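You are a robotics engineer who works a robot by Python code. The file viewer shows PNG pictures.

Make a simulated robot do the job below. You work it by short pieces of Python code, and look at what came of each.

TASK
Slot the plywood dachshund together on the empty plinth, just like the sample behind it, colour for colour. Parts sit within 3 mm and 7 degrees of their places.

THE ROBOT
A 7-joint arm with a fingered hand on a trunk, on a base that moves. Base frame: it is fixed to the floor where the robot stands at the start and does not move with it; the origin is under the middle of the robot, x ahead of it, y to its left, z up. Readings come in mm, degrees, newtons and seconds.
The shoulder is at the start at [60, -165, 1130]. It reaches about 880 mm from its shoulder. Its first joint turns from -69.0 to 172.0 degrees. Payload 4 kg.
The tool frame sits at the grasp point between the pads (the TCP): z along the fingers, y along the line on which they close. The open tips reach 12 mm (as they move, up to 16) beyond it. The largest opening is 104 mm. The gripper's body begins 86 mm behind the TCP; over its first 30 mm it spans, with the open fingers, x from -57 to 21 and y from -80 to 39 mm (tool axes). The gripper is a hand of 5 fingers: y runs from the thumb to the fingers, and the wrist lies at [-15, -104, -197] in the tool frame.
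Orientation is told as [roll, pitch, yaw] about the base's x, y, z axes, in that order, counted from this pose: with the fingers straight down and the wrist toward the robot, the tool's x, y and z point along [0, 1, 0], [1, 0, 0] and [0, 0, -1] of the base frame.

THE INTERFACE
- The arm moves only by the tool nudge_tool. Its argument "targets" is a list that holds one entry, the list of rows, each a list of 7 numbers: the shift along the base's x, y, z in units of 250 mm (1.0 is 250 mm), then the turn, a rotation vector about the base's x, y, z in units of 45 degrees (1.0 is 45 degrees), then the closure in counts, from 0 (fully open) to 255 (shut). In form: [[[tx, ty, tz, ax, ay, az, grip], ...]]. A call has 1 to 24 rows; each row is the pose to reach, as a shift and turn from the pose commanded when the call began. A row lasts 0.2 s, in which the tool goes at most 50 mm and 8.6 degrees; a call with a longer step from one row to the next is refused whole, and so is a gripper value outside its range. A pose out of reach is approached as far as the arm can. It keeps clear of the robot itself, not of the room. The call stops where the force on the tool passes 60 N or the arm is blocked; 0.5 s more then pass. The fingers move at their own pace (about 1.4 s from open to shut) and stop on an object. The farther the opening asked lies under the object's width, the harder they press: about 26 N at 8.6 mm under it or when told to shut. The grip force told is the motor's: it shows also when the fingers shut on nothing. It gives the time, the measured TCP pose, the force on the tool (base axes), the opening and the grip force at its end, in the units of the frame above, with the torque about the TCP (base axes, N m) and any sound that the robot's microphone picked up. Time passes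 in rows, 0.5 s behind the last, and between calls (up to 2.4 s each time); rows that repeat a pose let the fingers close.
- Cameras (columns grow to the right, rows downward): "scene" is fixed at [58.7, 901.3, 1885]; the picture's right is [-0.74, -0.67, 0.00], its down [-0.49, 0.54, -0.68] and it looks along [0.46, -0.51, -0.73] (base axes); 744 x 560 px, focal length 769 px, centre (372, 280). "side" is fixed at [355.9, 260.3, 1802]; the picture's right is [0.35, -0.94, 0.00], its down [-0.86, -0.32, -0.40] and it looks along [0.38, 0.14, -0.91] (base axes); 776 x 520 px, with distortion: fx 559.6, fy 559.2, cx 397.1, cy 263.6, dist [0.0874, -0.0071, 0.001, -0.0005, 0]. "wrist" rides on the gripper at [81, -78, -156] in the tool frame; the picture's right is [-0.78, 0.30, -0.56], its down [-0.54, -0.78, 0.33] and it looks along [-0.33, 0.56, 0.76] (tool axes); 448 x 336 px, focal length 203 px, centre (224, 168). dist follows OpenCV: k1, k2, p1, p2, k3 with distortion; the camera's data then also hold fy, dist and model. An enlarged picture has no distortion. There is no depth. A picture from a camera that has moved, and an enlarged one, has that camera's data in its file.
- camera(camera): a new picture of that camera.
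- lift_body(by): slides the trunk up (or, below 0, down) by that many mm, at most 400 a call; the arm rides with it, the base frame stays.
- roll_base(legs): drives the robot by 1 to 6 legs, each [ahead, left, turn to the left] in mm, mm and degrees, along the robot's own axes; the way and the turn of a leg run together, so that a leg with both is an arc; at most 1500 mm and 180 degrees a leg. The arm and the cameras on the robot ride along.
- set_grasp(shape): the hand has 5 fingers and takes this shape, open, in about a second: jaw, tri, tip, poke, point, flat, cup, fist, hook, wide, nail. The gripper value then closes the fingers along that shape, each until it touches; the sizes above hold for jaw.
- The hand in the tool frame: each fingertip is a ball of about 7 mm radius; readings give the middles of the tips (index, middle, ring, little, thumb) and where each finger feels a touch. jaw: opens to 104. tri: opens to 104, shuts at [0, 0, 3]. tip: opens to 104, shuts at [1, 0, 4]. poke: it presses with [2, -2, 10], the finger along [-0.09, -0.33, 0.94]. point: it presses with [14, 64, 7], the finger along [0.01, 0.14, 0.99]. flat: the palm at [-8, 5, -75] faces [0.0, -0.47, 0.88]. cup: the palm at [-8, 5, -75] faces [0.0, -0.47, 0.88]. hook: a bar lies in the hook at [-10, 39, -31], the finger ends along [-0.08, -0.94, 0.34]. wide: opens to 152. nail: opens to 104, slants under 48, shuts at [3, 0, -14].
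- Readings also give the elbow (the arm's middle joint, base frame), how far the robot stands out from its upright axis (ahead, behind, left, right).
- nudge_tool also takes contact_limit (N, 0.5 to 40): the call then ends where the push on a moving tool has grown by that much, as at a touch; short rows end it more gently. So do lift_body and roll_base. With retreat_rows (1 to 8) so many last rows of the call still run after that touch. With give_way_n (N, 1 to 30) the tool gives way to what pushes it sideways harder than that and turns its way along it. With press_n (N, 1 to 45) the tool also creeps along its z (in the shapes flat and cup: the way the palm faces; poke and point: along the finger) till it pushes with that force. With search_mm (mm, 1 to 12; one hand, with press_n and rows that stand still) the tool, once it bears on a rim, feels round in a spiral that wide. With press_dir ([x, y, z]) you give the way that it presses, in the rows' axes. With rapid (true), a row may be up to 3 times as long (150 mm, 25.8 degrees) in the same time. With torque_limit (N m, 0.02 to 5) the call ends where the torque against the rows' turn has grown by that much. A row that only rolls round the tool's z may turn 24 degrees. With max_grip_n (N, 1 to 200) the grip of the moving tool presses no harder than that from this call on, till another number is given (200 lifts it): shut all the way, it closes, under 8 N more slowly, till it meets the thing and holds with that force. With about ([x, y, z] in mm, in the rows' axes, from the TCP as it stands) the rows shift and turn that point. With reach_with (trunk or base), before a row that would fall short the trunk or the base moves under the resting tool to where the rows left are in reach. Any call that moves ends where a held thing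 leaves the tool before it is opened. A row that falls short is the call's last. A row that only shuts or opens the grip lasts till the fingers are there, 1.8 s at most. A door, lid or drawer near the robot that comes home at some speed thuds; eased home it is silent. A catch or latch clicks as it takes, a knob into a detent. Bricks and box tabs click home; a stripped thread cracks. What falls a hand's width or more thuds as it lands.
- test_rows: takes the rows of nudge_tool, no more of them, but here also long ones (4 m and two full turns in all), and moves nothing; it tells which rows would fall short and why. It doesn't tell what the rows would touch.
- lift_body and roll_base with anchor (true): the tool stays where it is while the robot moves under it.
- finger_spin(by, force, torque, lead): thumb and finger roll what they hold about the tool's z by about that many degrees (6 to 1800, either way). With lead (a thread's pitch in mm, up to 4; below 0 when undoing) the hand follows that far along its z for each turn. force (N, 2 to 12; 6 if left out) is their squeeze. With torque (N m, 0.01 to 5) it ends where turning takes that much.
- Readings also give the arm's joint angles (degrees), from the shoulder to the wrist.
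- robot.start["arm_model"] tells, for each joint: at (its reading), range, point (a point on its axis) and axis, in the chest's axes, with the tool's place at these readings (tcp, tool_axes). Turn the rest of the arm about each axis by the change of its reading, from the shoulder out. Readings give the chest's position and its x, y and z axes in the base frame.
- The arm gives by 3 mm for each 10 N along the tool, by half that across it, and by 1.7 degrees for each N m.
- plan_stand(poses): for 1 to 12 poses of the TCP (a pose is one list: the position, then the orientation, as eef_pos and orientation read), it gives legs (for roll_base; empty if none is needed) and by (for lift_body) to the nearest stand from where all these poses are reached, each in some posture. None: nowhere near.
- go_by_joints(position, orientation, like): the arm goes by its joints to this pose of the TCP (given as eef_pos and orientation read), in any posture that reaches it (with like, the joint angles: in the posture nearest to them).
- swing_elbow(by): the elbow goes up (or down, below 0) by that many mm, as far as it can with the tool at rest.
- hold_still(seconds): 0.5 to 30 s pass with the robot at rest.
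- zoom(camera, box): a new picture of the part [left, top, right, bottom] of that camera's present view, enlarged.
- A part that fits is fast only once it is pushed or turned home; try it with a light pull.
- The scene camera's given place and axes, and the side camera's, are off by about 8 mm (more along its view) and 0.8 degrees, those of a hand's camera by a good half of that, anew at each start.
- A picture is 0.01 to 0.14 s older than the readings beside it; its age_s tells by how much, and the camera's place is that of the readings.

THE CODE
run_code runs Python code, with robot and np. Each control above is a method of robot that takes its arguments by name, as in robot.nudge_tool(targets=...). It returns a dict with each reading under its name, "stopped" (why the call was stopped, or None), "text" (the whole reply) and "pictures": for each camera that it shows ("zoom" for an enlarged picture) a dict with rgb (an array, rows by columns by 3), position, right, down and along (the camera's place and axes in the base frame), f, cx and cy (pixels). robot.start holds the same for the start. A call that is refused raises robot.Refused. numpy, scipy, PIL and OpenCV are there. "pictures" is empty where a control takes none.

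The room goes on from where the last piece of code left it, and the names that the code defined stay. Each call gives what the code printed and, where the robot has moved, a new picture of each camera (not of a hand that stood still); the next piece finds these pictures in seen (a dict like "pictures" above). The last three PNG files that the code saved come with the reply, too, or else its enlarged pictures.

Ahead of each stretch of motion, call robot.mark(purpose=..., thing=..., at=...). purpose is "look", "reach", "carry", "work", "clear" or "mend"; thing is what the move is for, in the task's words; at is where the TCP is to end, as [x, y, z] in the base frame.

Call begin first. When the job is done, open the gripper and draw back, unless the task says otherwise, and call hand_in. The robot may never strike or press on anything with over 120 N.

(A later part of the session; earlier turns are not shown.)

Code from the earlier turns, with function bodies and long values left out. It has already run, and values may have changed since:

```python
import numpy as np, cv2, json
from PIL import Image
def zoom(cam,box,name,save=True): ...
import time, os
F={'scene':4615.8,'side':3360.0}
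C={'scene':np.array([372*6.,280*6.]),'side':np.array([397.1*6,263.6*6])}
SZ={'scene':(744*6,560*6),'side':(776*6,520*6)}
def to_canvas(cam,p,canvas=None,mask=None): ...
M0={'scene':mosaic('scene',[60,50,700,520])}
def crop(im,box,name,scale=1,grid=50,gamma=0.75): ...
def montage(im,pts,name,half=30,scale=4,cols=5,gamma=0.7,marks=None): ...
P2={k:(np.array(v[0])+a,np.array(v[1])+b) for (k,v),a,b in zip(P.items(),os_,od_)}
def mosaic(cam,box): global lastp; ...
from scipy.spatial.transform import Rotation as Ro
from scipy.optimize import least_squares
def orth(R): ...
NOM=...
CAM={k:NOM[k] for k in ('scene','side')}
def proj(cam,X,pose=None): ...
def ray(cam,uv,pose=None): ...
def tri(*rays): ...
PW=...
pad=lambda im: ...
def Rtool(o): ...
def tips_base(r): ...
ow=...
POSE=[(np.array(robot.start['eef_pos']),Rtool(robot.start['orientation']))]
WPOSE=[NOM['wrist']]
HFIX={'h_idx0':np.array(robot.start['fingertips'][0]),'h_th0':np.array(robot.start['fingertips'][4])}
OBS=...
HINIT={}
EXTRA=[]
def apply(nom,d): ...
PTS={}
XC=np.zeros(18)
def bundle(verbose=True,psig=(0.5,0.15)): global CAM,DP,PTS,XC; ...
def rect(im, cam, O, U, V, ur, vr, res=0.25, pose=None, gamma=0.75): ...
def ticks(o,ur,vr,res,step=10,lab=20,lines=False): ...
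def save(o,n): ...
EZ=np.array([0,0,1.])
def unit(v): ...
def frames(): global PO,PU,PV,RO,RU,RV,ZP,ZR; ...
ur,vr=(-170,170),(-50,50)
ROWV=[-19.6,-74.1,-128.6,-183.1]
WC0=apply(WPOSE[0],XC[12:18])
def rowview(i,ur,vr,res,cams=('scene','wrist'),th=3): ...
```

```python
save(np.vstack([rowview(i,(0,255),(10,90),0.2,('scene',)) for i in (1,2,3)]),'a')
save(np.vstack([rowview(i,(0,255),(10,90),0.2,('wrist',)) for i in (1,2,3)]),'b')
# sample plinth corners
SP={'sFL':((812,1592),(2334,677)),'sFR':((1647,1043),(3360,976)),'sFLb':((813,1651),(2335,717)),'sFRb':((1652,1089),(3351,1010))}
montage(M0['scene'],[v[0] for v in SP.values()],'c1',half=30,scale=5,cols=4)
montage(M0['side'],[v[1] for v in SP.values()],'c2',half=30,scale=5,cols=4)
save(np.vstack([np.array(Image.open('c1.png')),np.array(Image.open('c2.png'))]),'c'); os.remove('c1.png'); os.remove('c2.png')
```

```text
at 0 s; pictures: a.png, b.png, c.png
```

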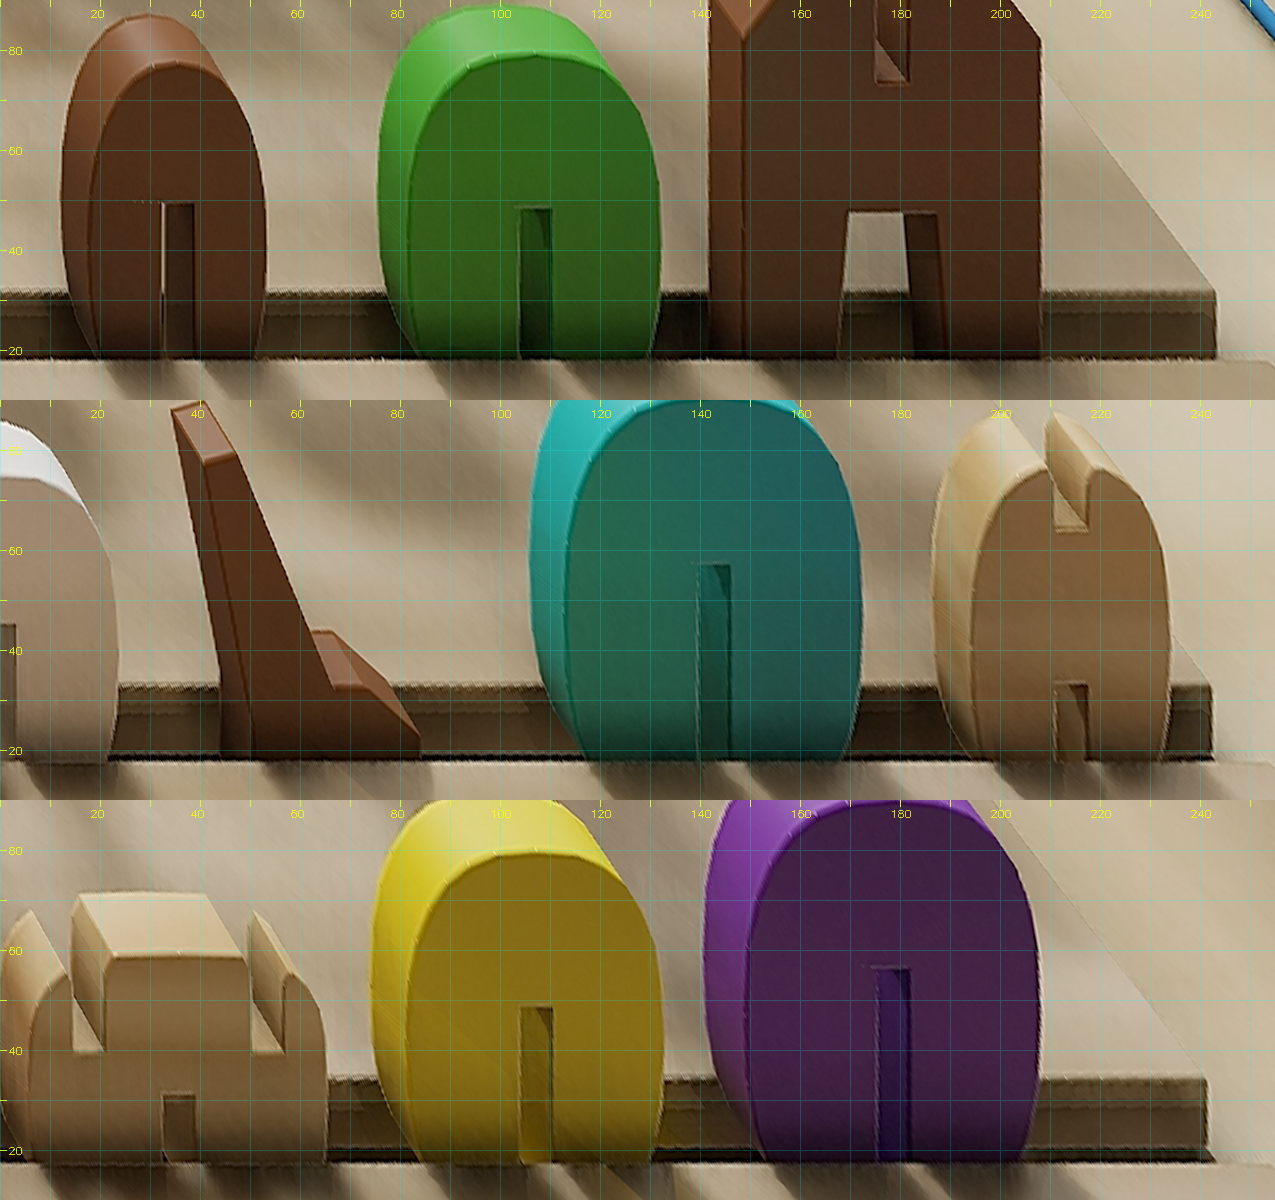

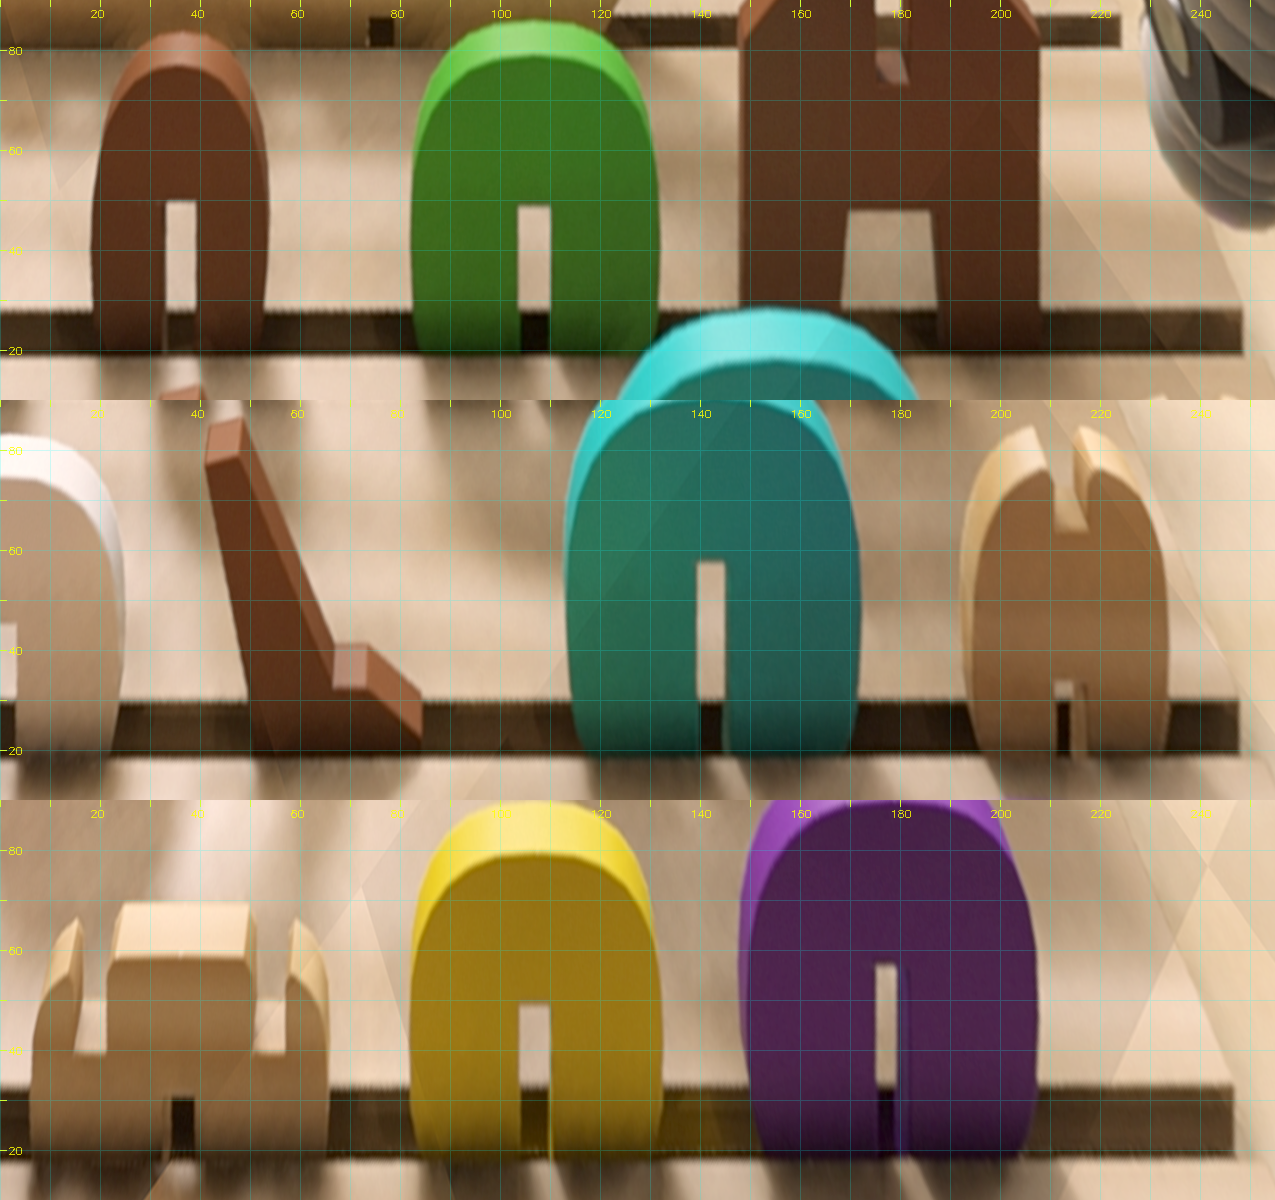

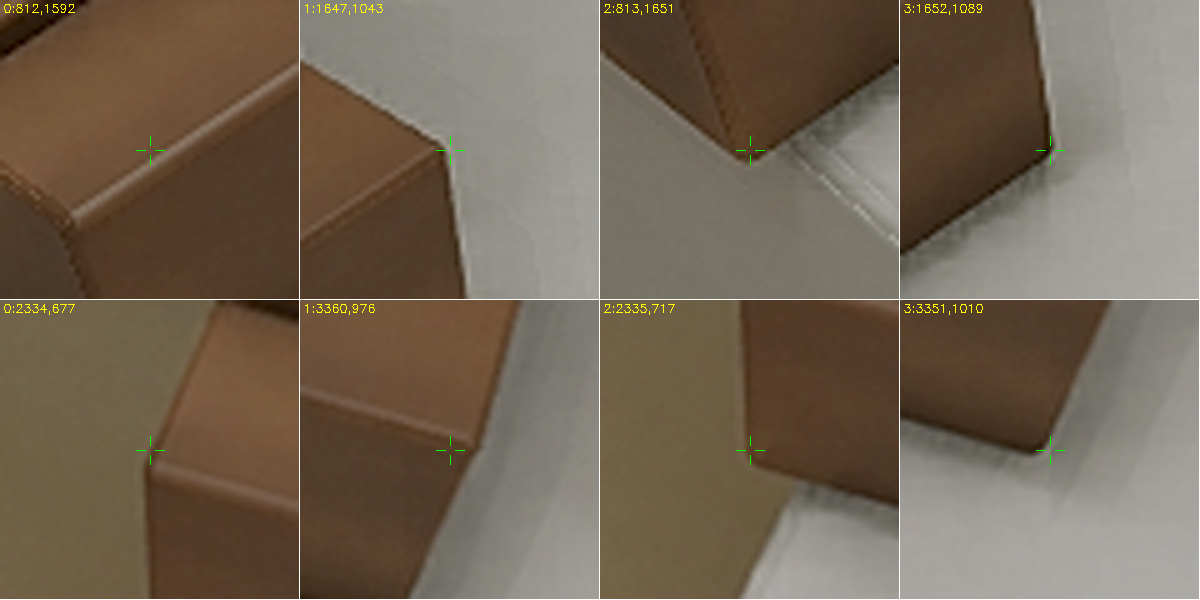

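```python
SP2={'sFL':((796.7,1606),(2333,680)),'sFR':((1646,1042),(3365.3,976)),'sFLb':((812.5,1653.5),(2335,719.7)),'sFRb':((1652.5,1089.5),(3349,1011.3))}
for k,(a,b) in SP2.items():
    OBS.append(('scene',0,k,np.array(a),1)); OBS.append(('side',0,k,np.array(b),1))
bundle(False); frames()
for k in SP2: print(k,PTS[k])
def sframe():
    global SO,SU,SV
    u=PTS['sFR']-PTS['sFL']; u[2]=0; SU=unit(u); SV=np.cross(EZ,SU)
    SO=(PTS['sFR']+PTS['sFL'])/2+SV*44.3
sframe(); print(SO,SU,(PTS['snose']-SO)@np.array([SU,SV,EZ]).T)
O=SO-3*SV-19*EZ
ur,vr=(-200,10),(0,160)
save(np.hstack([ticks(rect(M0[c],c,O,SU,EZ,ur,vr,0.3,gamma=.6),ur,vr,0.3,lines=True) for c in('side','scene')]),'a')
ur,vr=(80,290),(0,210)
save(np.hstack([ticks(rect(M0[c],c,O,SU,EZ,ur,vr,0.3,gamma=.6),ur,vr,0.3,lines=True) for c in('side','scene')]),'b')
save(np.vstack([rowview(i,(-215,-140),(10,100),0.2,('scene',)) for i in (1,)]),'c')
```

```text
cost 19.92990626903703 69
[[ 1.41  2.97 13.4  -0.03 -1.36 -0.09]
 [-7.96  1.07  6.91 -0.37 -0.15 -0.06]
 [-1.25 -1.81  1.42 -0.24  0.06  0.2 ]]
sd plFL [3.67 3.02 3.52] rFL [2.52 3.01 3.46]
rack [696.6  311.49 819.07] -2.34580276805116 plinth [782.76 342.32 818.81] -0.7205899274546288
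sFL [978.67 521.22 948.61]
sFR [985.5  194.45 948.08]
sFLb [979.35 521.13 928.56]
sFRb [985.9  194.26 928.47]
[1026.37  358.76  948.34] [ 0.02 -1.    0.  ] [266.92  -3.29 140.3 ]
at 0 s; pictures: a.png, b.png, c.png
```

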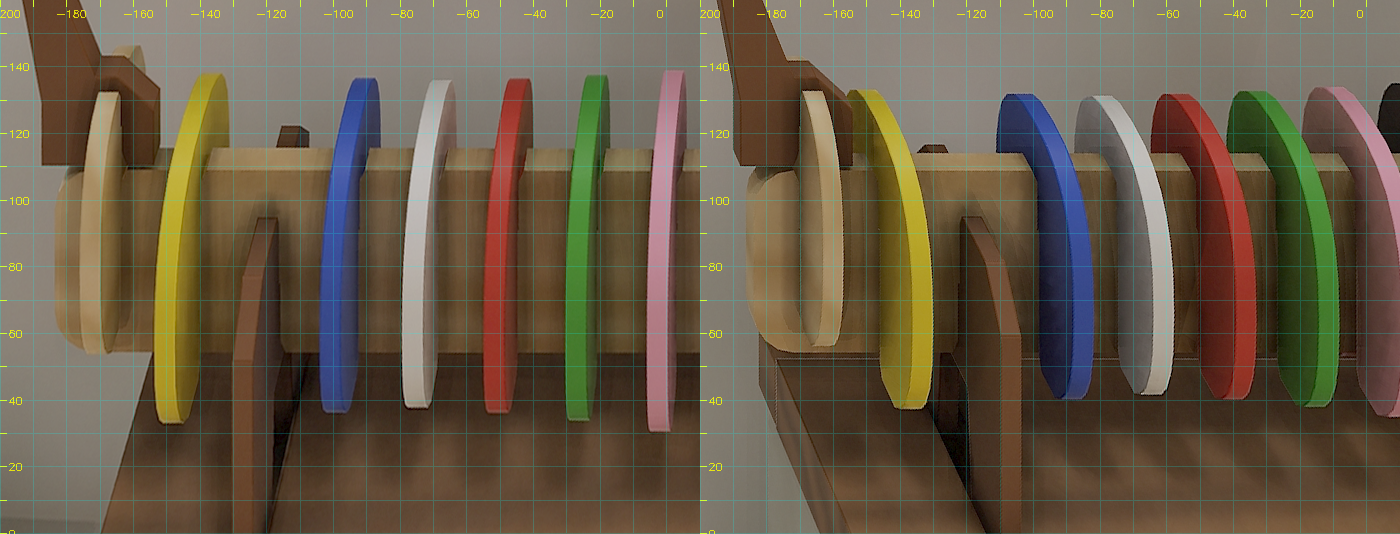

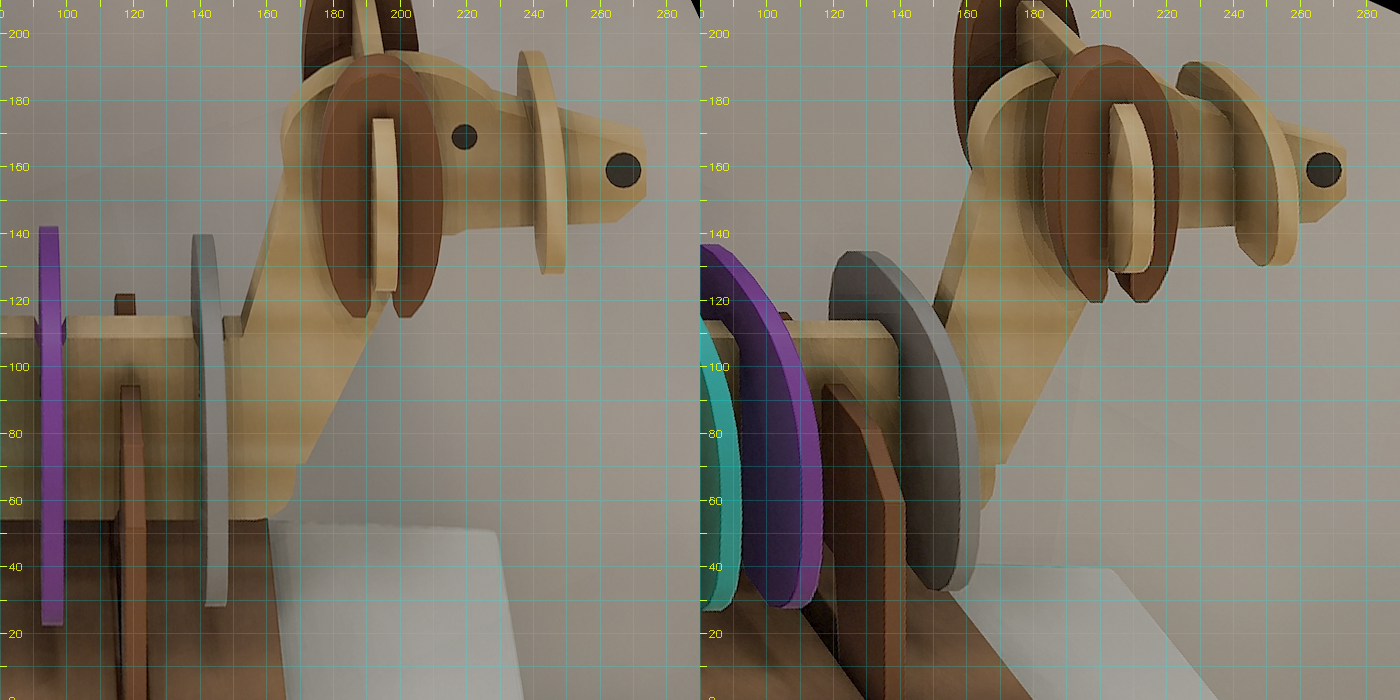

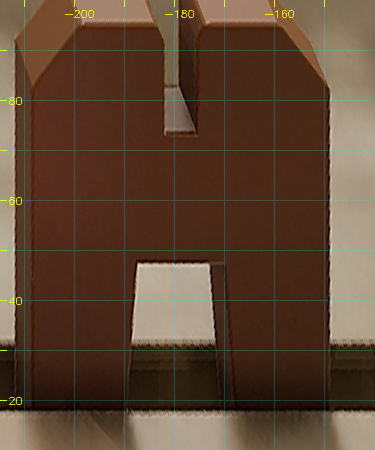

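```python
def rk(u,v,h): p=RO+RU*u+RV*v; return np.array([p[0],p[1],ZR-19.2+h])
def pl(u,v,h): p=PO+PU*u+PV*v; return np.array([p[0],p[1],ZP-19.0+h])
for yw in (90,-90):
    poses=[list(rk(-214,-128.6,70))+[0,0,0],list(rk(-178,-183,45))+[0,0,0],list(rk(178,-183,80))+[0,0,0],list(rk(214,-128,160))+[0,0,0],list(rk(-178,-74,65))+[0,0,0],
       list(pl(-167,0,130))+[0,0,yw],list(pl(-119,0,65))+[0,0,yw],list(pl(243,0,240))+[0,0,yw],list(pl(143,0,200))+[0,0,yw],list(pl(191,18,260))+[0,0,0],list(pl(-180,0,170))+[0,0,0],list(pl(-167,0,190))+[0,0,yw]]
    r=robot.plan_stand(poses=[[float(v) for v in p] for p in poses]); print(yw,r['text'])
# table edge & legs
def onplane(cam,uv,O,N,pose=None):
    t,d=ray(cam,uv,pose); return t+d*((np.asarray(O)-t)@N)/(d@N)
for uv in [(2100,3100),(3200,2060)]: print('edge',onplane('scene',uv,[0,0,800],EZ))
print('leg foot',onplane('scene',(2950,3025),[0,0,0],EZ), onplane('scene',(712*6,248*6),[0,0,0],EZ))
print('base',[onplane('scene',np.array(p)*6,[0,0,250],EZ) for p in [(660,492),(744,537),(612,560)]])
print('edge side',[onplane('side',np.array(p),[0,0,800],EZ) for p in [(1520,2290),(2800,2830)]])
Image.fromarray(cv2.resize(robot.start['pictures']['scene']['rgb'],None,fx=1.8,fy=1.8,interpolation=cv2.INTER_CUBIC)).save('a.png')
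```

```text
90 legs: [[300.0, 450.0, 0.0]]
by: 200.0
-90 legs: [[375.0, 450.0, 0.0]]
by: 200.0
edge [454.1  546.79 800.  ]
edge [440.83  94.55 800.  ]
leg foot [496.88  12.46   0.  ] [  508.91 -1255.68     0.  ]
base [array([ 174.01, -151.86,  250.  ]), array([ -13.2, -178. ,  250. ]), array([171.4 ,  60.37, 250.  ])]
edge side [array([454.83, 580.83, 800.  ]), array([445.06, 180.42, 800.  ])]
at 0 s; pictures: scene, wrist, side, a.png
```

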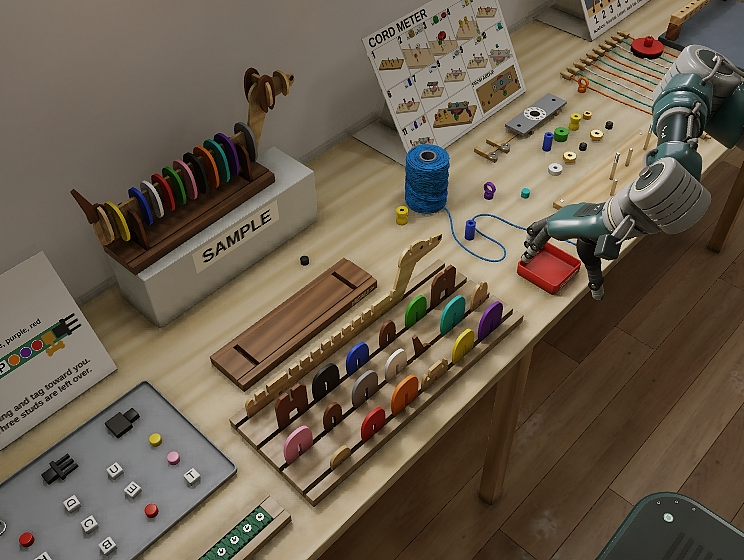

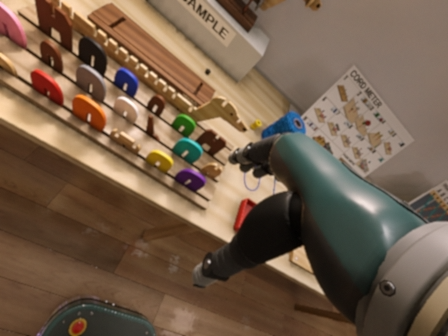

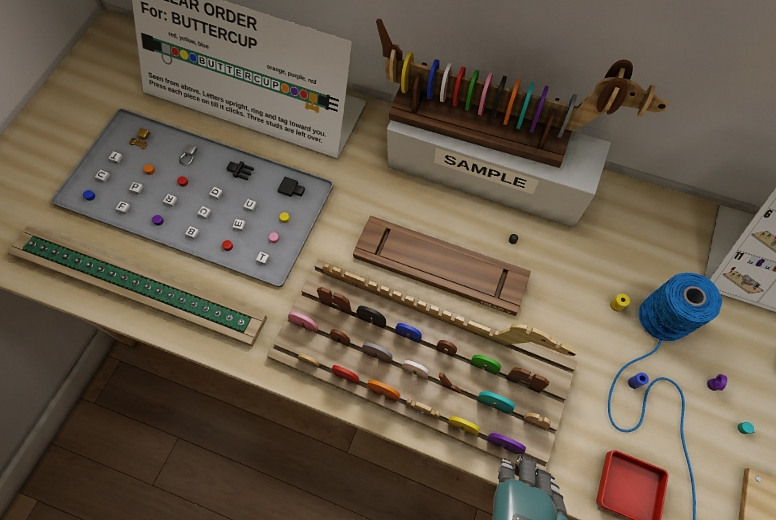

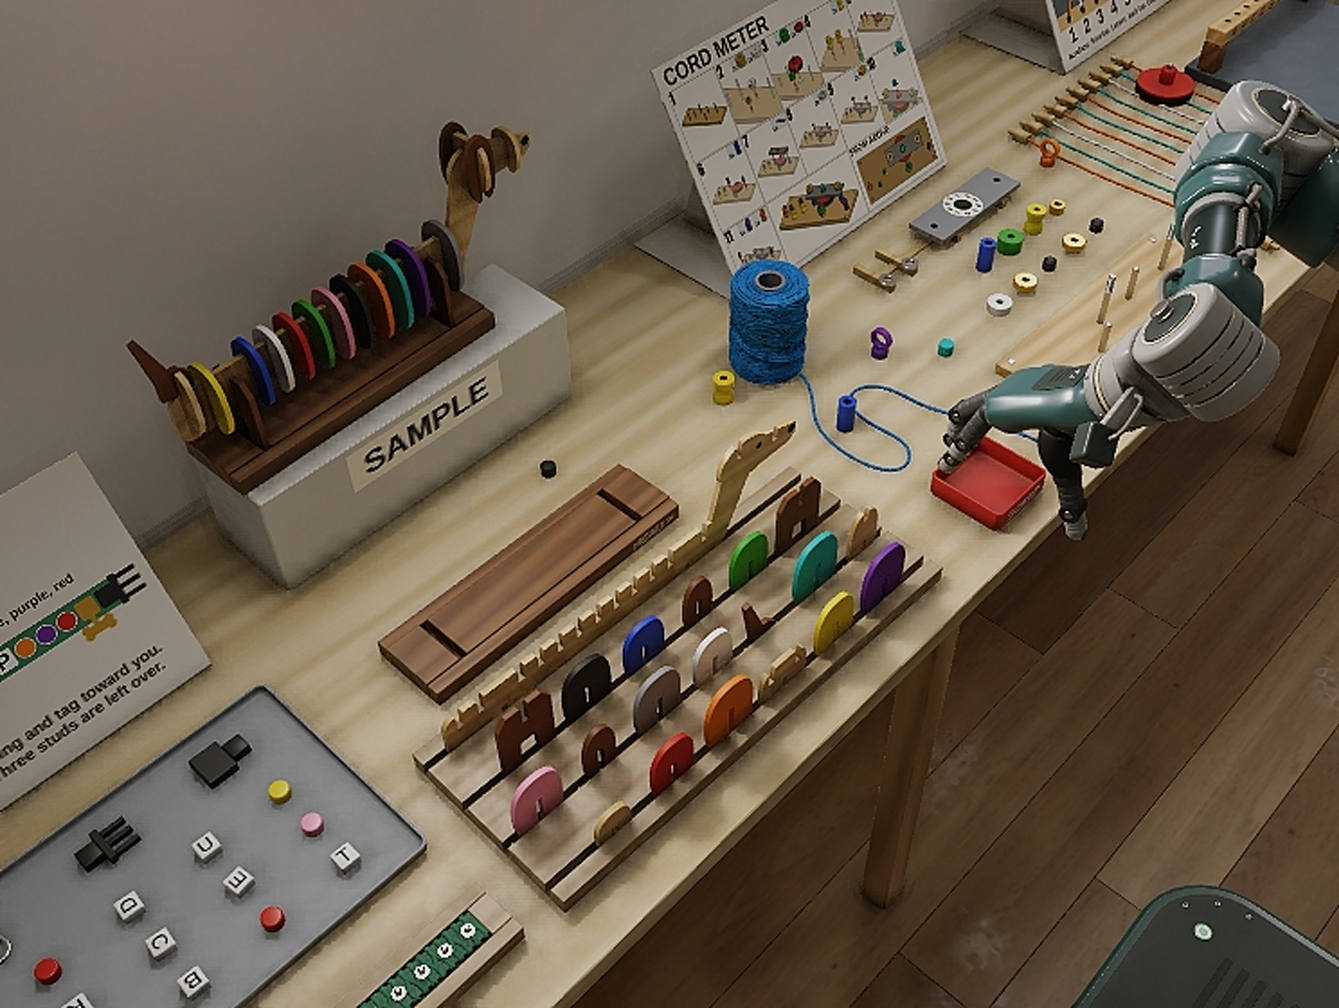

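```python
AM=robot.start['arm_model']
Q0=np.array(AM['at']); JP=np.array(AM['point']); JA=np.array([unit(np.array(a)) for a in AM['axis']]); JR=np.array(AM['range'])
T0=np.array(AM['tcp']); TA=orth(np.array(AM['tool_axes']).T)
print(TA, np.array(AM['tool_axes']))
def fk(q,full=False):
    R=np.eye(3);t=np.zeros(3);pts=[];axs=[]
    for i in range(7):
        p=R@JP[i]+t;a=R@JA[i];pts.append(p);axs.append(a)
        Ri=Ro.from_rotvec(a*np.radians(q[i]-Q0[i])).as_matrix()
        R=Ri@R;t=Ri@(t-p)+p
    return (R@T0+t,R@TA,np.array(pts),np.array(axs)) if full else (R@T0+t,R@TA)
QM=JR.mean(1);QH=(JR[:,1]-JR[:,0])/2
def ik(p,R,q,n=60,w=0.02):
    q=q.copy()
    for it in range(n):
        t,Rr,pts,axs=fk(q,True)
        e=np.r_[p-t,200*Ro.from_matrix(R@Rr.T).as_rotvec()]
        J=np.vstack([np.cross(axs,t-pts).T,200*axs.T])
        Ji=J.T@np.linalg.inv(J@J.T+25*np.eye(6))
        dq=Ji@e; z=-w*((q-QM)/QH)**5*5 if it<n-5 else np.zeros(7)
        dq+=(np.eye(7)-Ji@J)@z
        m=np.abs(dq).max()
        if m>0.25: dq*=0.25/m
        q=np.clip(q+np.degrees(dq),JR[:,0],JR[:,1])
    return q,np.linalg.norm(e)
test=[(rk(-214,-128.6,70),0),(rk(-178,-183,45),0),(rk(178,-183,80),0),(rk(214,-128,160),0),(rk(-178,-74,65),0),(rk(0,-20,35),0),(pl(-180,0,170),0),(pl(191,18,260),0),
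      (pl(-167,0,130),90),(pl(-119,0,65),90),(pl(0,0,120),90),(pl(243,0,240),90),(pl(143,0,200),90),(pl(143,0,120),-90),(pl(243,0,190),-90),(pl(-167,0,130),-90)]
for b in [(190,400,1130),(190,450,1250),(190,350,1300),(190,520,1300)]:
    print(b)
    for p,yw in test:
        q,e=ik(p-np.array([b[0]+3.6,b[1],b[2]]),Rtool([0,0,yw]),Q0)
        el=fk(q,True)[2][3]+b
        print('  ',p.round(),yw,q.round(),round(e,1),'margin',np.min(np.minimum(q-JR[:,0],JR[:,1]-q)).round(),'elbow',el.round())
```

```text
[[-0.  1.  0.]
 [ 1.  0.  0.]
 [ 0.  0. -1.]] [[-0.  1.  0.]
 [ 1.  0.  0.]
 [ 0.  0. -1.]]
(190, 400, 1130)
   [577. 531. 870.] 0 [  94.    4. -105.  121.   53.  -93.  120.] 0.0 margin 22.0 elbow [ 587.  230. 1151.]
   [521. 497. 845.] 0 [  91.    4. -109.  131.   49.  -99.  130.] 0.0 margin 13.0 elbow [ 588.  228. 1131.]
   [506. 141. 880.] 0 [ 66. 107. -86. 144.  42. -54.  64.] 84.6 margin 0.0 elbow [ 175.  -95. 1164.]
   [560. 103. 960.] 0 [ 79. 103. -74. 142.  71. -64.  45.] 0.0 margin 2.0 elbow [ 193. -100. 1146.]
   [630. 492. 865.] 0 [  89.   15. -102.  119.   48.  -90.  108.] 0.0 margin 25.0 elbow [ 581.  168. 1122.]
   [677. 312. 835.] 0 [ 74.  49. -91. 125.  37. -78.  82.] 0.0 margin 19.0 elbow [ 476.   -8. 1063.]
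   [785. 522. 970.] 0 [ 96.   9. -92.  86.  60. -82.  80.] 0.0 margin 32.0 elbow [ 584.  201. 1168.]
   [ 798.  151. 1060.] 0 [ 97.  58. -78.  96.  73. -78.  38.] 0.0 margin 37.0 elbow [ 442.  -42. 1159.]
   [785. 509. 930.] 90 [ 80.  13. -72.  66.  98. -72. -42.] 0.0 margin 36.0 elbow [ 578.  175. 1077.]
   [784. 461. 865.] 90 [ 74.  20. -74.  69.  98. -68. -48.] 0.0 margin 43.0 elbow [ 562.  138. 1044.]
   [783. 342. 920.] 90 [ 77.  34. -70.  75. 106. -76. -53.] 0.0 margin 39.0 elbow [ 532.   59. 1071.]
   [ 780.   99. 1040.] 90 [  92.   49.  -71.   55.  117. -101.  -76.] 0.0 margin 14.0 elbow [ 484.   -9. 1146.]
   [ 781.  199. 1000.] 90 [ 85.  46. -68.  69. 114. -90. -64.] 0.0 margin 25.0 elbow [ 496.    4. 1115.]
   [781. 199. 920.] -90 [ 103.   30. -113.   83.   80. -104.  139.] 0.0 margin 11.0 elbow [ 544.   81. 1192.]
   [780.  99. 990.] -90 [ 110.   42. -112.   84.   77. -106.  125.] 0.0 margin 9.0 elbow [ 498.   22. 1217.]
   [785. 509. 930.] -90 [  95.  -20. -105.   34.   83. -114.  139.] 0.0 margin 1.0 elbow [ 559.  370. 1152.]
(190, 450, 1250)
   [577. 531. 870.] 0 [  65.   17. -103.  119.   24.  -96.  107.] 0.0 margin 19.0 elbow [ 545.  207. 1106.]
   [521. 497. 845.] 0 [  55.   22. -105.  127.   12. -101.  106.] 0.0 margin 14.0 elbow [ 508.  176. 1060.]
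   [506. 141. 880.] 0 [ 47.  99. -96. 137.   8. -38.  83.] 0.0 margin 7.0 elbow [ 219.  -53. 1273.]
   [560. 103. 960.] 0 [ 63. 104. -88. 133.  48. -39.  50.] 0.0 margin 11.0 elbow [ 190.  -49. 1281.]
   [630. 492. 865.] 0 [ 63.  25. -98. 116.  23. -88.  97.] 0.0 margin 27.0 elbow [ 529.  160. 1106.]
   [677. 312. 835.] 0 [ 56.  53. -90. 115.  21. -63.  80.] 0.0 margin 29.0 elbow [ 429.   25. 1127.]
   [785. 522. 970.] 0 [ 80.  17. -92.  91.  44. -77.  80.] 0.0 margin 38.0 elbow [ 573.  205. 1194.]
   [ 798.  151. 1060.] 0 [ 82.  65. -79.  97.  67. -63.  36.] 0.0 margin 47.0 elbow [ 408.  -14. 1232.]
   [785. 509. 930.] 90 [ 69.  19. -75.  66.  98. -64. -52.] 0.0 margin 42.0 elbow [ 556.  193. 1140.]
   [784. 461. 865.] 90 [ 64.  23. -76.  63.  99. -61. -62.] 0.0 margin 46.0 elbow [ 538.  173. 1113.]
   [783. 342. 920.] 90 [ 66.  37. -72.  70. 105. -70. -67.] 0.0 margin 45.0 elbow [ 508.   95. 1143.]
   [ 780.   99. 1040.] 90 [ 79.  51. -70.  49. 114. -96. -90.] 0.0 margin 19.0 elbow [ 473.   33. 1215.]
   [ 781.  199. 1000.] 90 [ 73.  49. -69.  64. 112. -84. -78.] 0.0 margin 31.0 elbow [ 476.   42. 1187.]
   [781. 199. 920.] -90 [  82.   36. -101.   80.   61. -101.  136.] 0.0 margin 14.0 elbow [ 531.  102. 1207.]
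   [780.  99. 990.] -90 [  89.   48. -100.   82.   61. -101.  124.] 0.0 margin 14.0 elbow [ 489.   45. 1245.]
   [785. 509. 930.] -90 [  82.  -11. -103.   44.   72. -107.  145.] 0.0 margin 8.0 elbow [ 574.  368. 1200.]
(190, 350, 1300)
   [577. 531. 870.] 0 [  55.    1. -101.   99.   18.  -94.  103.] 0.0 margin 21.0 elbow [ 525.  202. 1103.]
   [521. 497. 845.] 0 [  47.    5. -103.  107.    9.  -99.  105.] 0.0 margin 16.0 elbow [ 494.  172. 1065.]
   [506. 141. 880.] 0 [ 38.  77. -94. 138.  -4. -60.  93.] 0.0 margin 6.0 elbow [ 304. -142. 1226.]
   [560. 103. 960.] 0 [ 55.  87. -90. 139.  22. -54.  77.] 0.0 margin 5.0 elbow [ 279. -153. 1278.]
   [630. 492. 865.] 0 [ 56.   8. -98.  97.  18. -87.  97.] 0.0 margin 28.0 elbow [ 529.  161. 1111.]
   [677. 312. 835.] 0 [ 52.  35. -92. 105.  15. -70.  87.] 0.0 margin 39.0 elbow [ 473.    4. 1121.]
   [785. 522. 970.] 0 [ 74.  -0. -92.  73.  38. -76.  81.] 0.0 margin 23.0 elbow [ 574.  206. 1205.]
   [ 798.  151. 1060.] 0 [ 79.  55. -83. 102.  55. -65.  53.] 0.0 margin 42.0 elbow [ 455.  -82. 1262.]
   [785. 509. 930.] 90 [ 67.   3. -77.  50.  94. -59. -54.] 0.0 margin 26.0 elbow [ 562.  190. 1170.]
   [784. 461. 865.] 90 [ 61.   6. -77.  47.  96. -56. -63.] 0.0 margin 29.0 elbow [ 548.  169. 1141.]
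   [783. 342. 920.] 90 [ 64.  25. -75.  65. 100. -62. -62.] 0.0 margin 48.0 elbow [ 533.   58. 1166.]
   [ 780.   99. 1040.] 90 [ 72.  49. -69.  64. 112. -83. -79.] 0.0 margin 32.0 elbow [ 475.  -59. 1233.]
   [ 781.  199. 1000.] 90 [ 68.  42. -70.  71. 108. -74. -69.] 0.0 margin 41.0 elbow [ 496.  -28. 1209.]
   [781. 199. 920.] -90 [  76.   22. -100.   71.   60. -101.  143.] 0.0 margin 14.0 elbow [ 560.   77. 1220.]
   [780.  99. 990.] -90 [  85.   37. -103.   81.   63. -101.  136.] 0.0 margin 14.0 elbow [ 531.   -2. 1274.]
   [785. 509. 930.] -90 [  72.  -23.  -97.    2.   57. -100.  132.] 118.0 margin 0.0 elbow [ 537.  337. 1204.]
(190, 520, 1300)
   [577. 531. 870.] 0 [ 51.  31. -98. 121.  10. -89.  97.] 0.0 margin 23.0 elbow [ 481.  198. 1109.]
   [521. 497. 845.] 0 [ 40.  38. -98. 127.  -2. -89.  96.] 0.0 margin 17.0 elbow [ 425.  164. 1082.]
   [506. 141. 880.] 0 [  45.   99. -100.  122.   -4.  -24.   92.] 0.0 margin 22.0 elbow [ 222.   17. 1321.]
   [560. 103. 960.] 0 [ 55. 104. -90. 120.  50. -24.  42.] 0.0 margin 24.0 elbow [ 195.   21. 1336.]
   [630. 492. 865.] 0 [ 53.  37. -94. 116.  13. -79.  91.] 0.0 margin 28.0 elbow [ 472.  167. 1127.]
   [677. 312. 835.] 0 [ 50.  59. -90. 108.  17. -49.  78.] 0.0 margin 36.0 elbow [ 393.   73. 1179.]
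   [785. 522. 970.] 0 [ 73.  27. -90.  95.  38. -72.  77.] 0.0 margin 43.0 elbow [ 545.  218. 1208.]
   [ 798.  151. 1060.] 0 [ 76.  69. -79.  90.  70. -53.  25.] 0.0 margin 54.0 elbow [ 383.   45. 1271.]
   [785. 509. 930.] 90 [ 65.  26. -75.  65. 100. -63. -62.] 0.0 margin 49.0 elbow [ 534.  226. 1170.]
   [784. 461. 865.] 90 [ 59.  27. -74.  58. 103. -62. -74.] 0.0 margin 50.0 elbow [ 518.  219. 1145.]
   [783. 342. 920.] 90 [ 62.  40. -70.  61. 108. -71. -80.] 0.0 margin 44.0 elbow [ 491.  152. 1177.]
   [ 780.   99. 1040.] 90 [  79.   43.  -68.   22.  109. -101. -110.] 0.0 margin 14.0 elbow [ 504.  136. 1256.]
   [ 781.  199. 1000.] 90 [ 69.  49. -68.  51. 113. -87. -92.] 0.0 margin 28.0 elbow [ 473.  113. 1223.]
   [781. 199. 920.] -90 [ 72.  41. -93.  75.  51. -95. 128.] 0.0 margin 20.0 elbow [ 502.  146. 1217.]
   [780.  99. 990.] -90 [ 79.  52. -92.  75.  53. -93. 116.] 0.0 margin 22.0 elbow [ 467.   99. 1257.]
   [785. 509. 930.] -90 [  77.    1. -102.   55.   66. -104.  146.] 0.0 margin 11.0 elbow [ 578.  372. 1221.]
at 0 s; pictures: none, as the robot has not moved
```

```python
robot.mark(purpose="reach",thing="rear leg piece of the dachshund",at=[float(v) for v in rk(-178.6,-74.1,66)])
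r=robot.roll_base(legs=[[170,460,0]]); print(r['text'])
r=robot.lift_body(by=130); print(r['text'])
LAST=r
```

```text
clock: 3.2
eef_pos: [563.7, 596.4, 1065.7]
orientation: [0.1, 0.2, -0.5]
force: [-0.3, -0.4, 0.3]
ft_torque: [-0.02, -0.02, 0.0]
width: 103.5
grasp_force: 0.1
shape: jaw
fingertips: [[5.8, 57.6, 3.8], [-11.0, 59.1, 3.9], [-28.1, 59.0, 0.3], [-42.7, 57.4, -19.3], [0.1, -59.3, 2.2]]
joint angles: [105.5, 2.1, -77.6, 112.0, 73.5, -108.0, 104.9]
elbow: [556.1, 282.6, 1226.3]
trunk travel left (down, up): [-625.0, 285.0]
robot x, y, heading: [170.1, 444.5, -0.1]
stands out: [466.0, 240.0, 240.0, 240.0]
chest position: [176.5, 443.2, 1129.2]
chest axes: [[1.0, -0.0089, -0.0025], [0.0089, 1.0, 0.0004], [0.0025, -0.0004, 1.0]]
clock: 5.3
eef_pos: [564.8, 596.1, 1195.6]
orientation: [0.1, 0.2, -0.5]
force: [0.6, 0.0, -0.4]
ft_torque: [-0.02, -0.04, 0.02]
width: 103.5
grasp_force: 0.0
shape: jaw
fingertips: [[5.8, 57.6, 3.8], [-11.0, 59.1, 3.9], [-28.1, 59.0, 0.3], [-42.7, 57.4, -19.3], [0.1, -59.3, 2.2]]
joint angles: [105.6, 2.1, -77.5, 111.9, 73.6, -108.0, 104.8]
elbow: [557.0, 284.7, 1356.8]
trunk travel left (down, up): [-755.0, 155.0]
robot x, y, heading: [170.3, 444.8, -0.1]
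stands out: [466.0, 240.0, 240.0, 240.0]
chest position: [176.7, 443.0, 1259.8]
chest axes: [[1.0, -0.0089, -0.0025], [0.0089, 1.0, 0.0006], [0.0025, -0.0006, 1.0]]
at 5 s; pictures: scene, wrist, side
```

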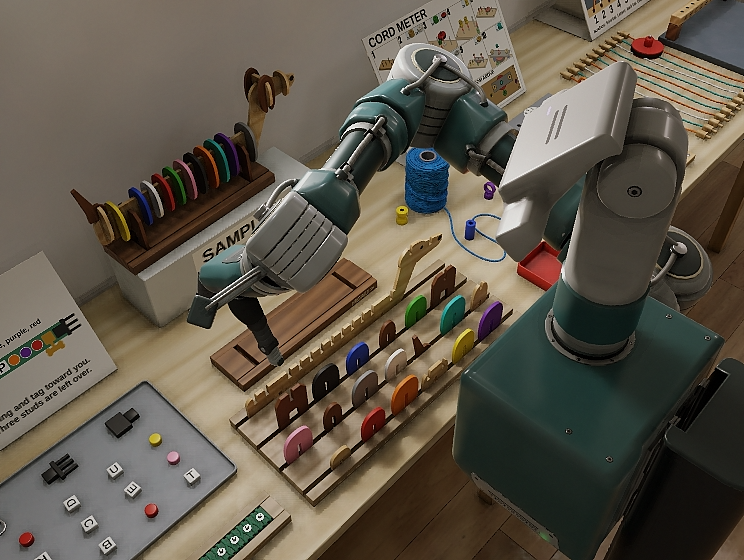

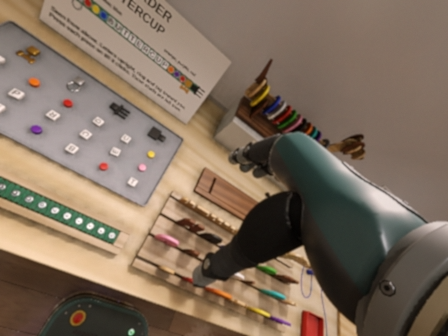

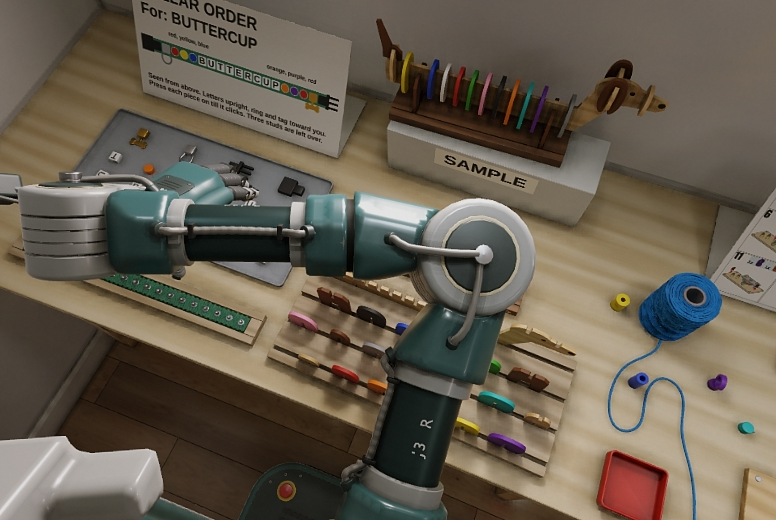

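```python
def campose(p): return (np.array(p['position'],float),orth(np.array([p['right'],p['down'],p['along']]).T))
def addpose(r):
    POSE.append((np.array(r['eef_pos'],float),Rtool(r['orientation'])))
    WPOSE.append(campose(robot.camera(camera='wrist')['pictures']['wrist']))
    return len(POSE)-1
def wcam(i): return apply(WPOSE[i],XC[12:18])
BOX={'scene':(124,93),'side':(129,86),'wrist':(75,56)}
def snap(cam,uvs,m=30):
    # zoom tiles covering the canvas points
    w,h=BOX[cam]; W,H=SZ[cam][0]//6,SZ[cam][1]//6
    left=[np.array(u) for u in uvs if 0<u[0]<SZ[cam][0] and 0<u[1]<SZ[cam][1]]; cv=np.zeros((SZ[cam][1],SZ[cam][0],3),np.uint8)
    while left:
        g=[left.pop(0)]
        for u in sorted(left,key=lambda u:np.abs(u-g[0]).max()):
            a=np.array(g+[u]); e=a.max(0)-a.min(0)
            if e[0]<w*6*0.95-2*m and e[1]<h*6*0.95-2*m: g.append(u); left=[v for v in left if v is not u]
        a=np.array(g); c=(a.max(0)+a.min(0))/2
        if cam=='side':
            xn=(c-C[cam])/F[cam]; r2=xn@xn; c=C[cam]+F[cam]*xn*(1+0.0874*r2-0.0071*r2*r2)
        c=c/6
        x=int(np.clip(round(c[0]-w/2),0,W-w)); y=int(np.clip(round(c[1]-h/2),0,H-h))
        cv=to_canvas(cam,robot.zoom(camera=cam,box=[x,y,x+w,y+h])['pictures']['zoom'],cv)
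    return cv
def world(n,pi):
    X=HFIX[n] if n in HFIX else PTS[n]
    return POSE[pi][0]+POSE[pi][1]@X if n.startswith('h_') else X
PEND={}
def ask(cam,pi,names,out,half=24,scale=5,cols=5):
    uv=[proj(cam,world(n,pi),wcam(pi) if cam=='wrist' else None) for n in names]
    ok=[(n,u) for n,u in zip(names,uv) if half+1<u[0]<SZ[cam][0]-half-1 and half+1<u[1]<SZ[cam][1]-half-1]
    im=snap(cam,[u for n,u in ok],half); montage(im,[u for n,u in ok],out,half=half,scale=scale,cols=cols)
    PEND[out]=(cam,pi,ok,half,scale,cols); print(out,[(i,n) for i,(n,u) in enumerate(ok)])
    return im
def tell(out,px,s=0.8):
    # px: {tile index:(x,y) in the montage picture}
    cam,pi,ok,half,scale,cols=PEND[out]; T=2*half*scale
    for i,(x,y) in px.items():
        n,u=ok[i]; x0=int(round(u[0]))-half;y0=int(round(u[1]))-half
        OBS.append((cam,pi,n,np.array([x0+(x+.5-(i%cols)*T)/scale,y0+(y+.5-(i//cols)*T)/scale]),s))
i=addpose(LAST); print(i)
im=ask('wrist',i,['plBL','plFL','plFLb','rBL','r3','r5','rFL','r4','sFL','sFLb','snose','lTL'],'a')
```

```text
1
a [(0, 'plBL'), (1, 'plFL'), (2, 'plFLb'), (3, 'rBL'), (4, 'r3'), (5, 'r5'), (6, 'rFL'), (7, 'r4'), (8, 'sFL'), (9, 'sFLb'), (10, 'snose'), (11, 'lTL')]
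at 5 s; pictures: a.png
```

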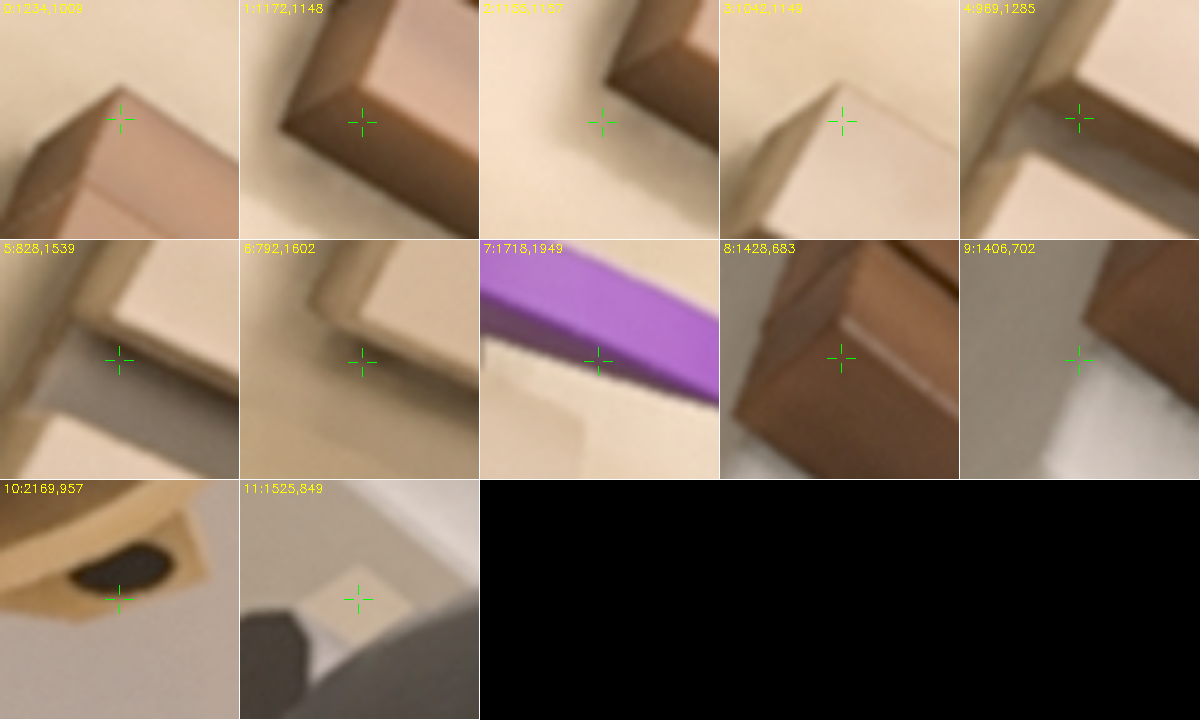

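```python
tell('a',{0:(121,83),1:(358,86),2:(604,82),3:(842,80),4:(1073,76),5:(112,316),6:(357,316),8:(840,318),9:(1082,319),10:(121,567),11:(359,563)})
bundle(False); frames()
from scipy.spatial.transform import Slerp
from scipy.interpolate import PchipInterpolator
GRIP=0
def show(r):
    print('pos',r['eef_pos'],'ori',r['orientation'],'F',r['force'],'T',r['ft_torque'],'w',r['width'],'gf',r['grasp_force'],'stop',r['stopped'])
    ex=[l for l in r['text'].split('\n') if not l.startswith(('clock','eef_pos','orientation','force:','ft_torque','width','grasp_force','shape','fingertips','joint angles','elbow','trunk travel','robot x','stands out','chest'))]
    if ex: print('   ',ex)
def cur(): return np.array(LAST['eef_pos'],float),Rtool(LAST['orientation'])
def mkrows(ps,Rs,gs):
    p0,Rc=cur()
    return [[float(v) for v in np.r_[(p-p0)/250,np.degrees(Ro.from_matrix(R@Rc.T).as_rotvec())/45,g]] for p,R,g in zip(ps,Rs,gs)]
def path(wps,step=40,rot=7.5,ease=True):
    # wps: list of (pos,R or None,grip or None); smooth path from the present pose
    p0,Rc=cur(); Ps=[p0];Rs=[Rc];Gs=[GRIP]
    for p,R,g in wps: Ps.append(np.array(p,float)); Rs.append(Rs[-1] if R is None else R); Gs.append(Gs[-1] if g is None else g)
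    Ps=np.array(Ps); rv=np.array([Ro.from_matrix(R@Rc.T).as_rotvec() for R in Rs])
    d=np.maximum(np.maximum(np.linalg.norm(np.diff(Ps,axis=0),axis=1)/step,np.degrees(np.linalg.norm(np.diff(rv,axis=0),axis=1))/rot),0.3)
    s=np.r_[0,np.cumsum(d)]
    f=PchipInterpolator(s,np.c_[Ps,rv,Gs]); ss=np.linspace(0,s[-1],600); v=f(ss)
    dd=np.maximum(np.linalg.norm(np.diff(v[:,:3],axis=0),axis=1)/step,np.degrees(np.linalg.norm(np.diff(v[:,3:6],axis=0),axis=1))/rot)+1e-6
    L=np.r_[0,np.cumsum(dd)]; n=max(1,int(np.ceil(L[-1])))
    if ease and L[-1]>1.5:
        inc=np.r_[0.5,np.ones(max(0,int(np.ceil(L[-1]-1)))),0.5]
    else: inc=np.ones(n)
    t=np.cumsum(inc)/inc.sum()*L[-1]
    v=f(np.interp(t,L,ss))
    return v[:,:3],[Ro.from_rotvec(a).as_matrix()@Rc for a in v[:,3:6]],np.clip(np.round(v[:,6]),0,255)
def run(ps,Rs,gs,quiet=False,**kw):
    global LAST,GRIP
    for k in range(0,len(ps),24):
        LAST=robot.nudge_tool(targets=[mkrows(ps[k:k+24],Rs[k:k+24],gs[k:k+24])],**kw); GRIP=float(gs[k:k+24][-1])
        if not quiet or LAST['stopped']: show(LAST)
        if LAST['stopped']: break
    return LAST
def go(wps,step=40,rot=7.5,**kw): return run(*path(wps,step,rot),**kw)
def check(wps,step=40,rot=7.5):
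    ps,Rs,gs=path(wps,step,rot); print(len(ps),robot.test_rows(targets=[mkrows(ps,Rs,gs)[:24]])['text'])
def gw(w): return float(np.clip(round(255*(1-w/104.)),0,255))
def yawR(): return np.degrees(np.arctan2(RV[1],RV[0]))
def yawP(): return np.degrees(np.arctan2(PV[1],PV[0]))
wps=[(rk(-178.6,-74.1,125),Rtool([0,0,yawR()]),gw(28))]
check(wps)
go(wps); print(LAST['fingertips'],LAST['joint angles'],LAST['chest position'],wps[0][0])
```

```text
cost 25.08464369362525 91
[[-0.92  2.33  8.17 -0.03 -1.31  0.03]
 [-8.36  0.18  3.65 -0.31 -0.09  0.05]
 [-1.39 -2.    1.28 -0.32  0.11  0.29]]
sd plFL [1.74 1.29 2.12] rFL [1.44 1.28 2.06]
rack [699.04 311.33 817.57] -2.483025468076518 plinth [785.73 342.11 817.35] -0.8581394912989437
9 every row is in reach
fingertips at the last pose, as now bent (base frame): [[689.0, 498.0, 921.0], [689.0, 481.0, 920.0], [688.0, 464.0, 924.0], [686.0, 449.0, 943.0], [572.0, 497.0, 922.0]]
pos [630.3, 494.4, 919.3] ori [-0.1, -0.1, -2.5] F [0.8, -0.7, -0.4] T [0.0, -0.01, 0.01] w 27.5 gf 0.0 stop None
    ["joints allow a turn about the tool's z of: [80.0, -70.0]"]
[[6.1, 22.0, 3.1], [-11.1, 21.9, 3.0], [-27.2, 21.7, -0.5], [-42.5, 23.7, -12.1], [0.0, -21.6, 2.6]] [87.5, 17.7, -113.5, 116.3, 40.0, -81.8, 112.9] [176.5, 441.4, 1256.9] [632.75 492.97 923.37]
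at 8 s; pictures: scene, wrist, side
```

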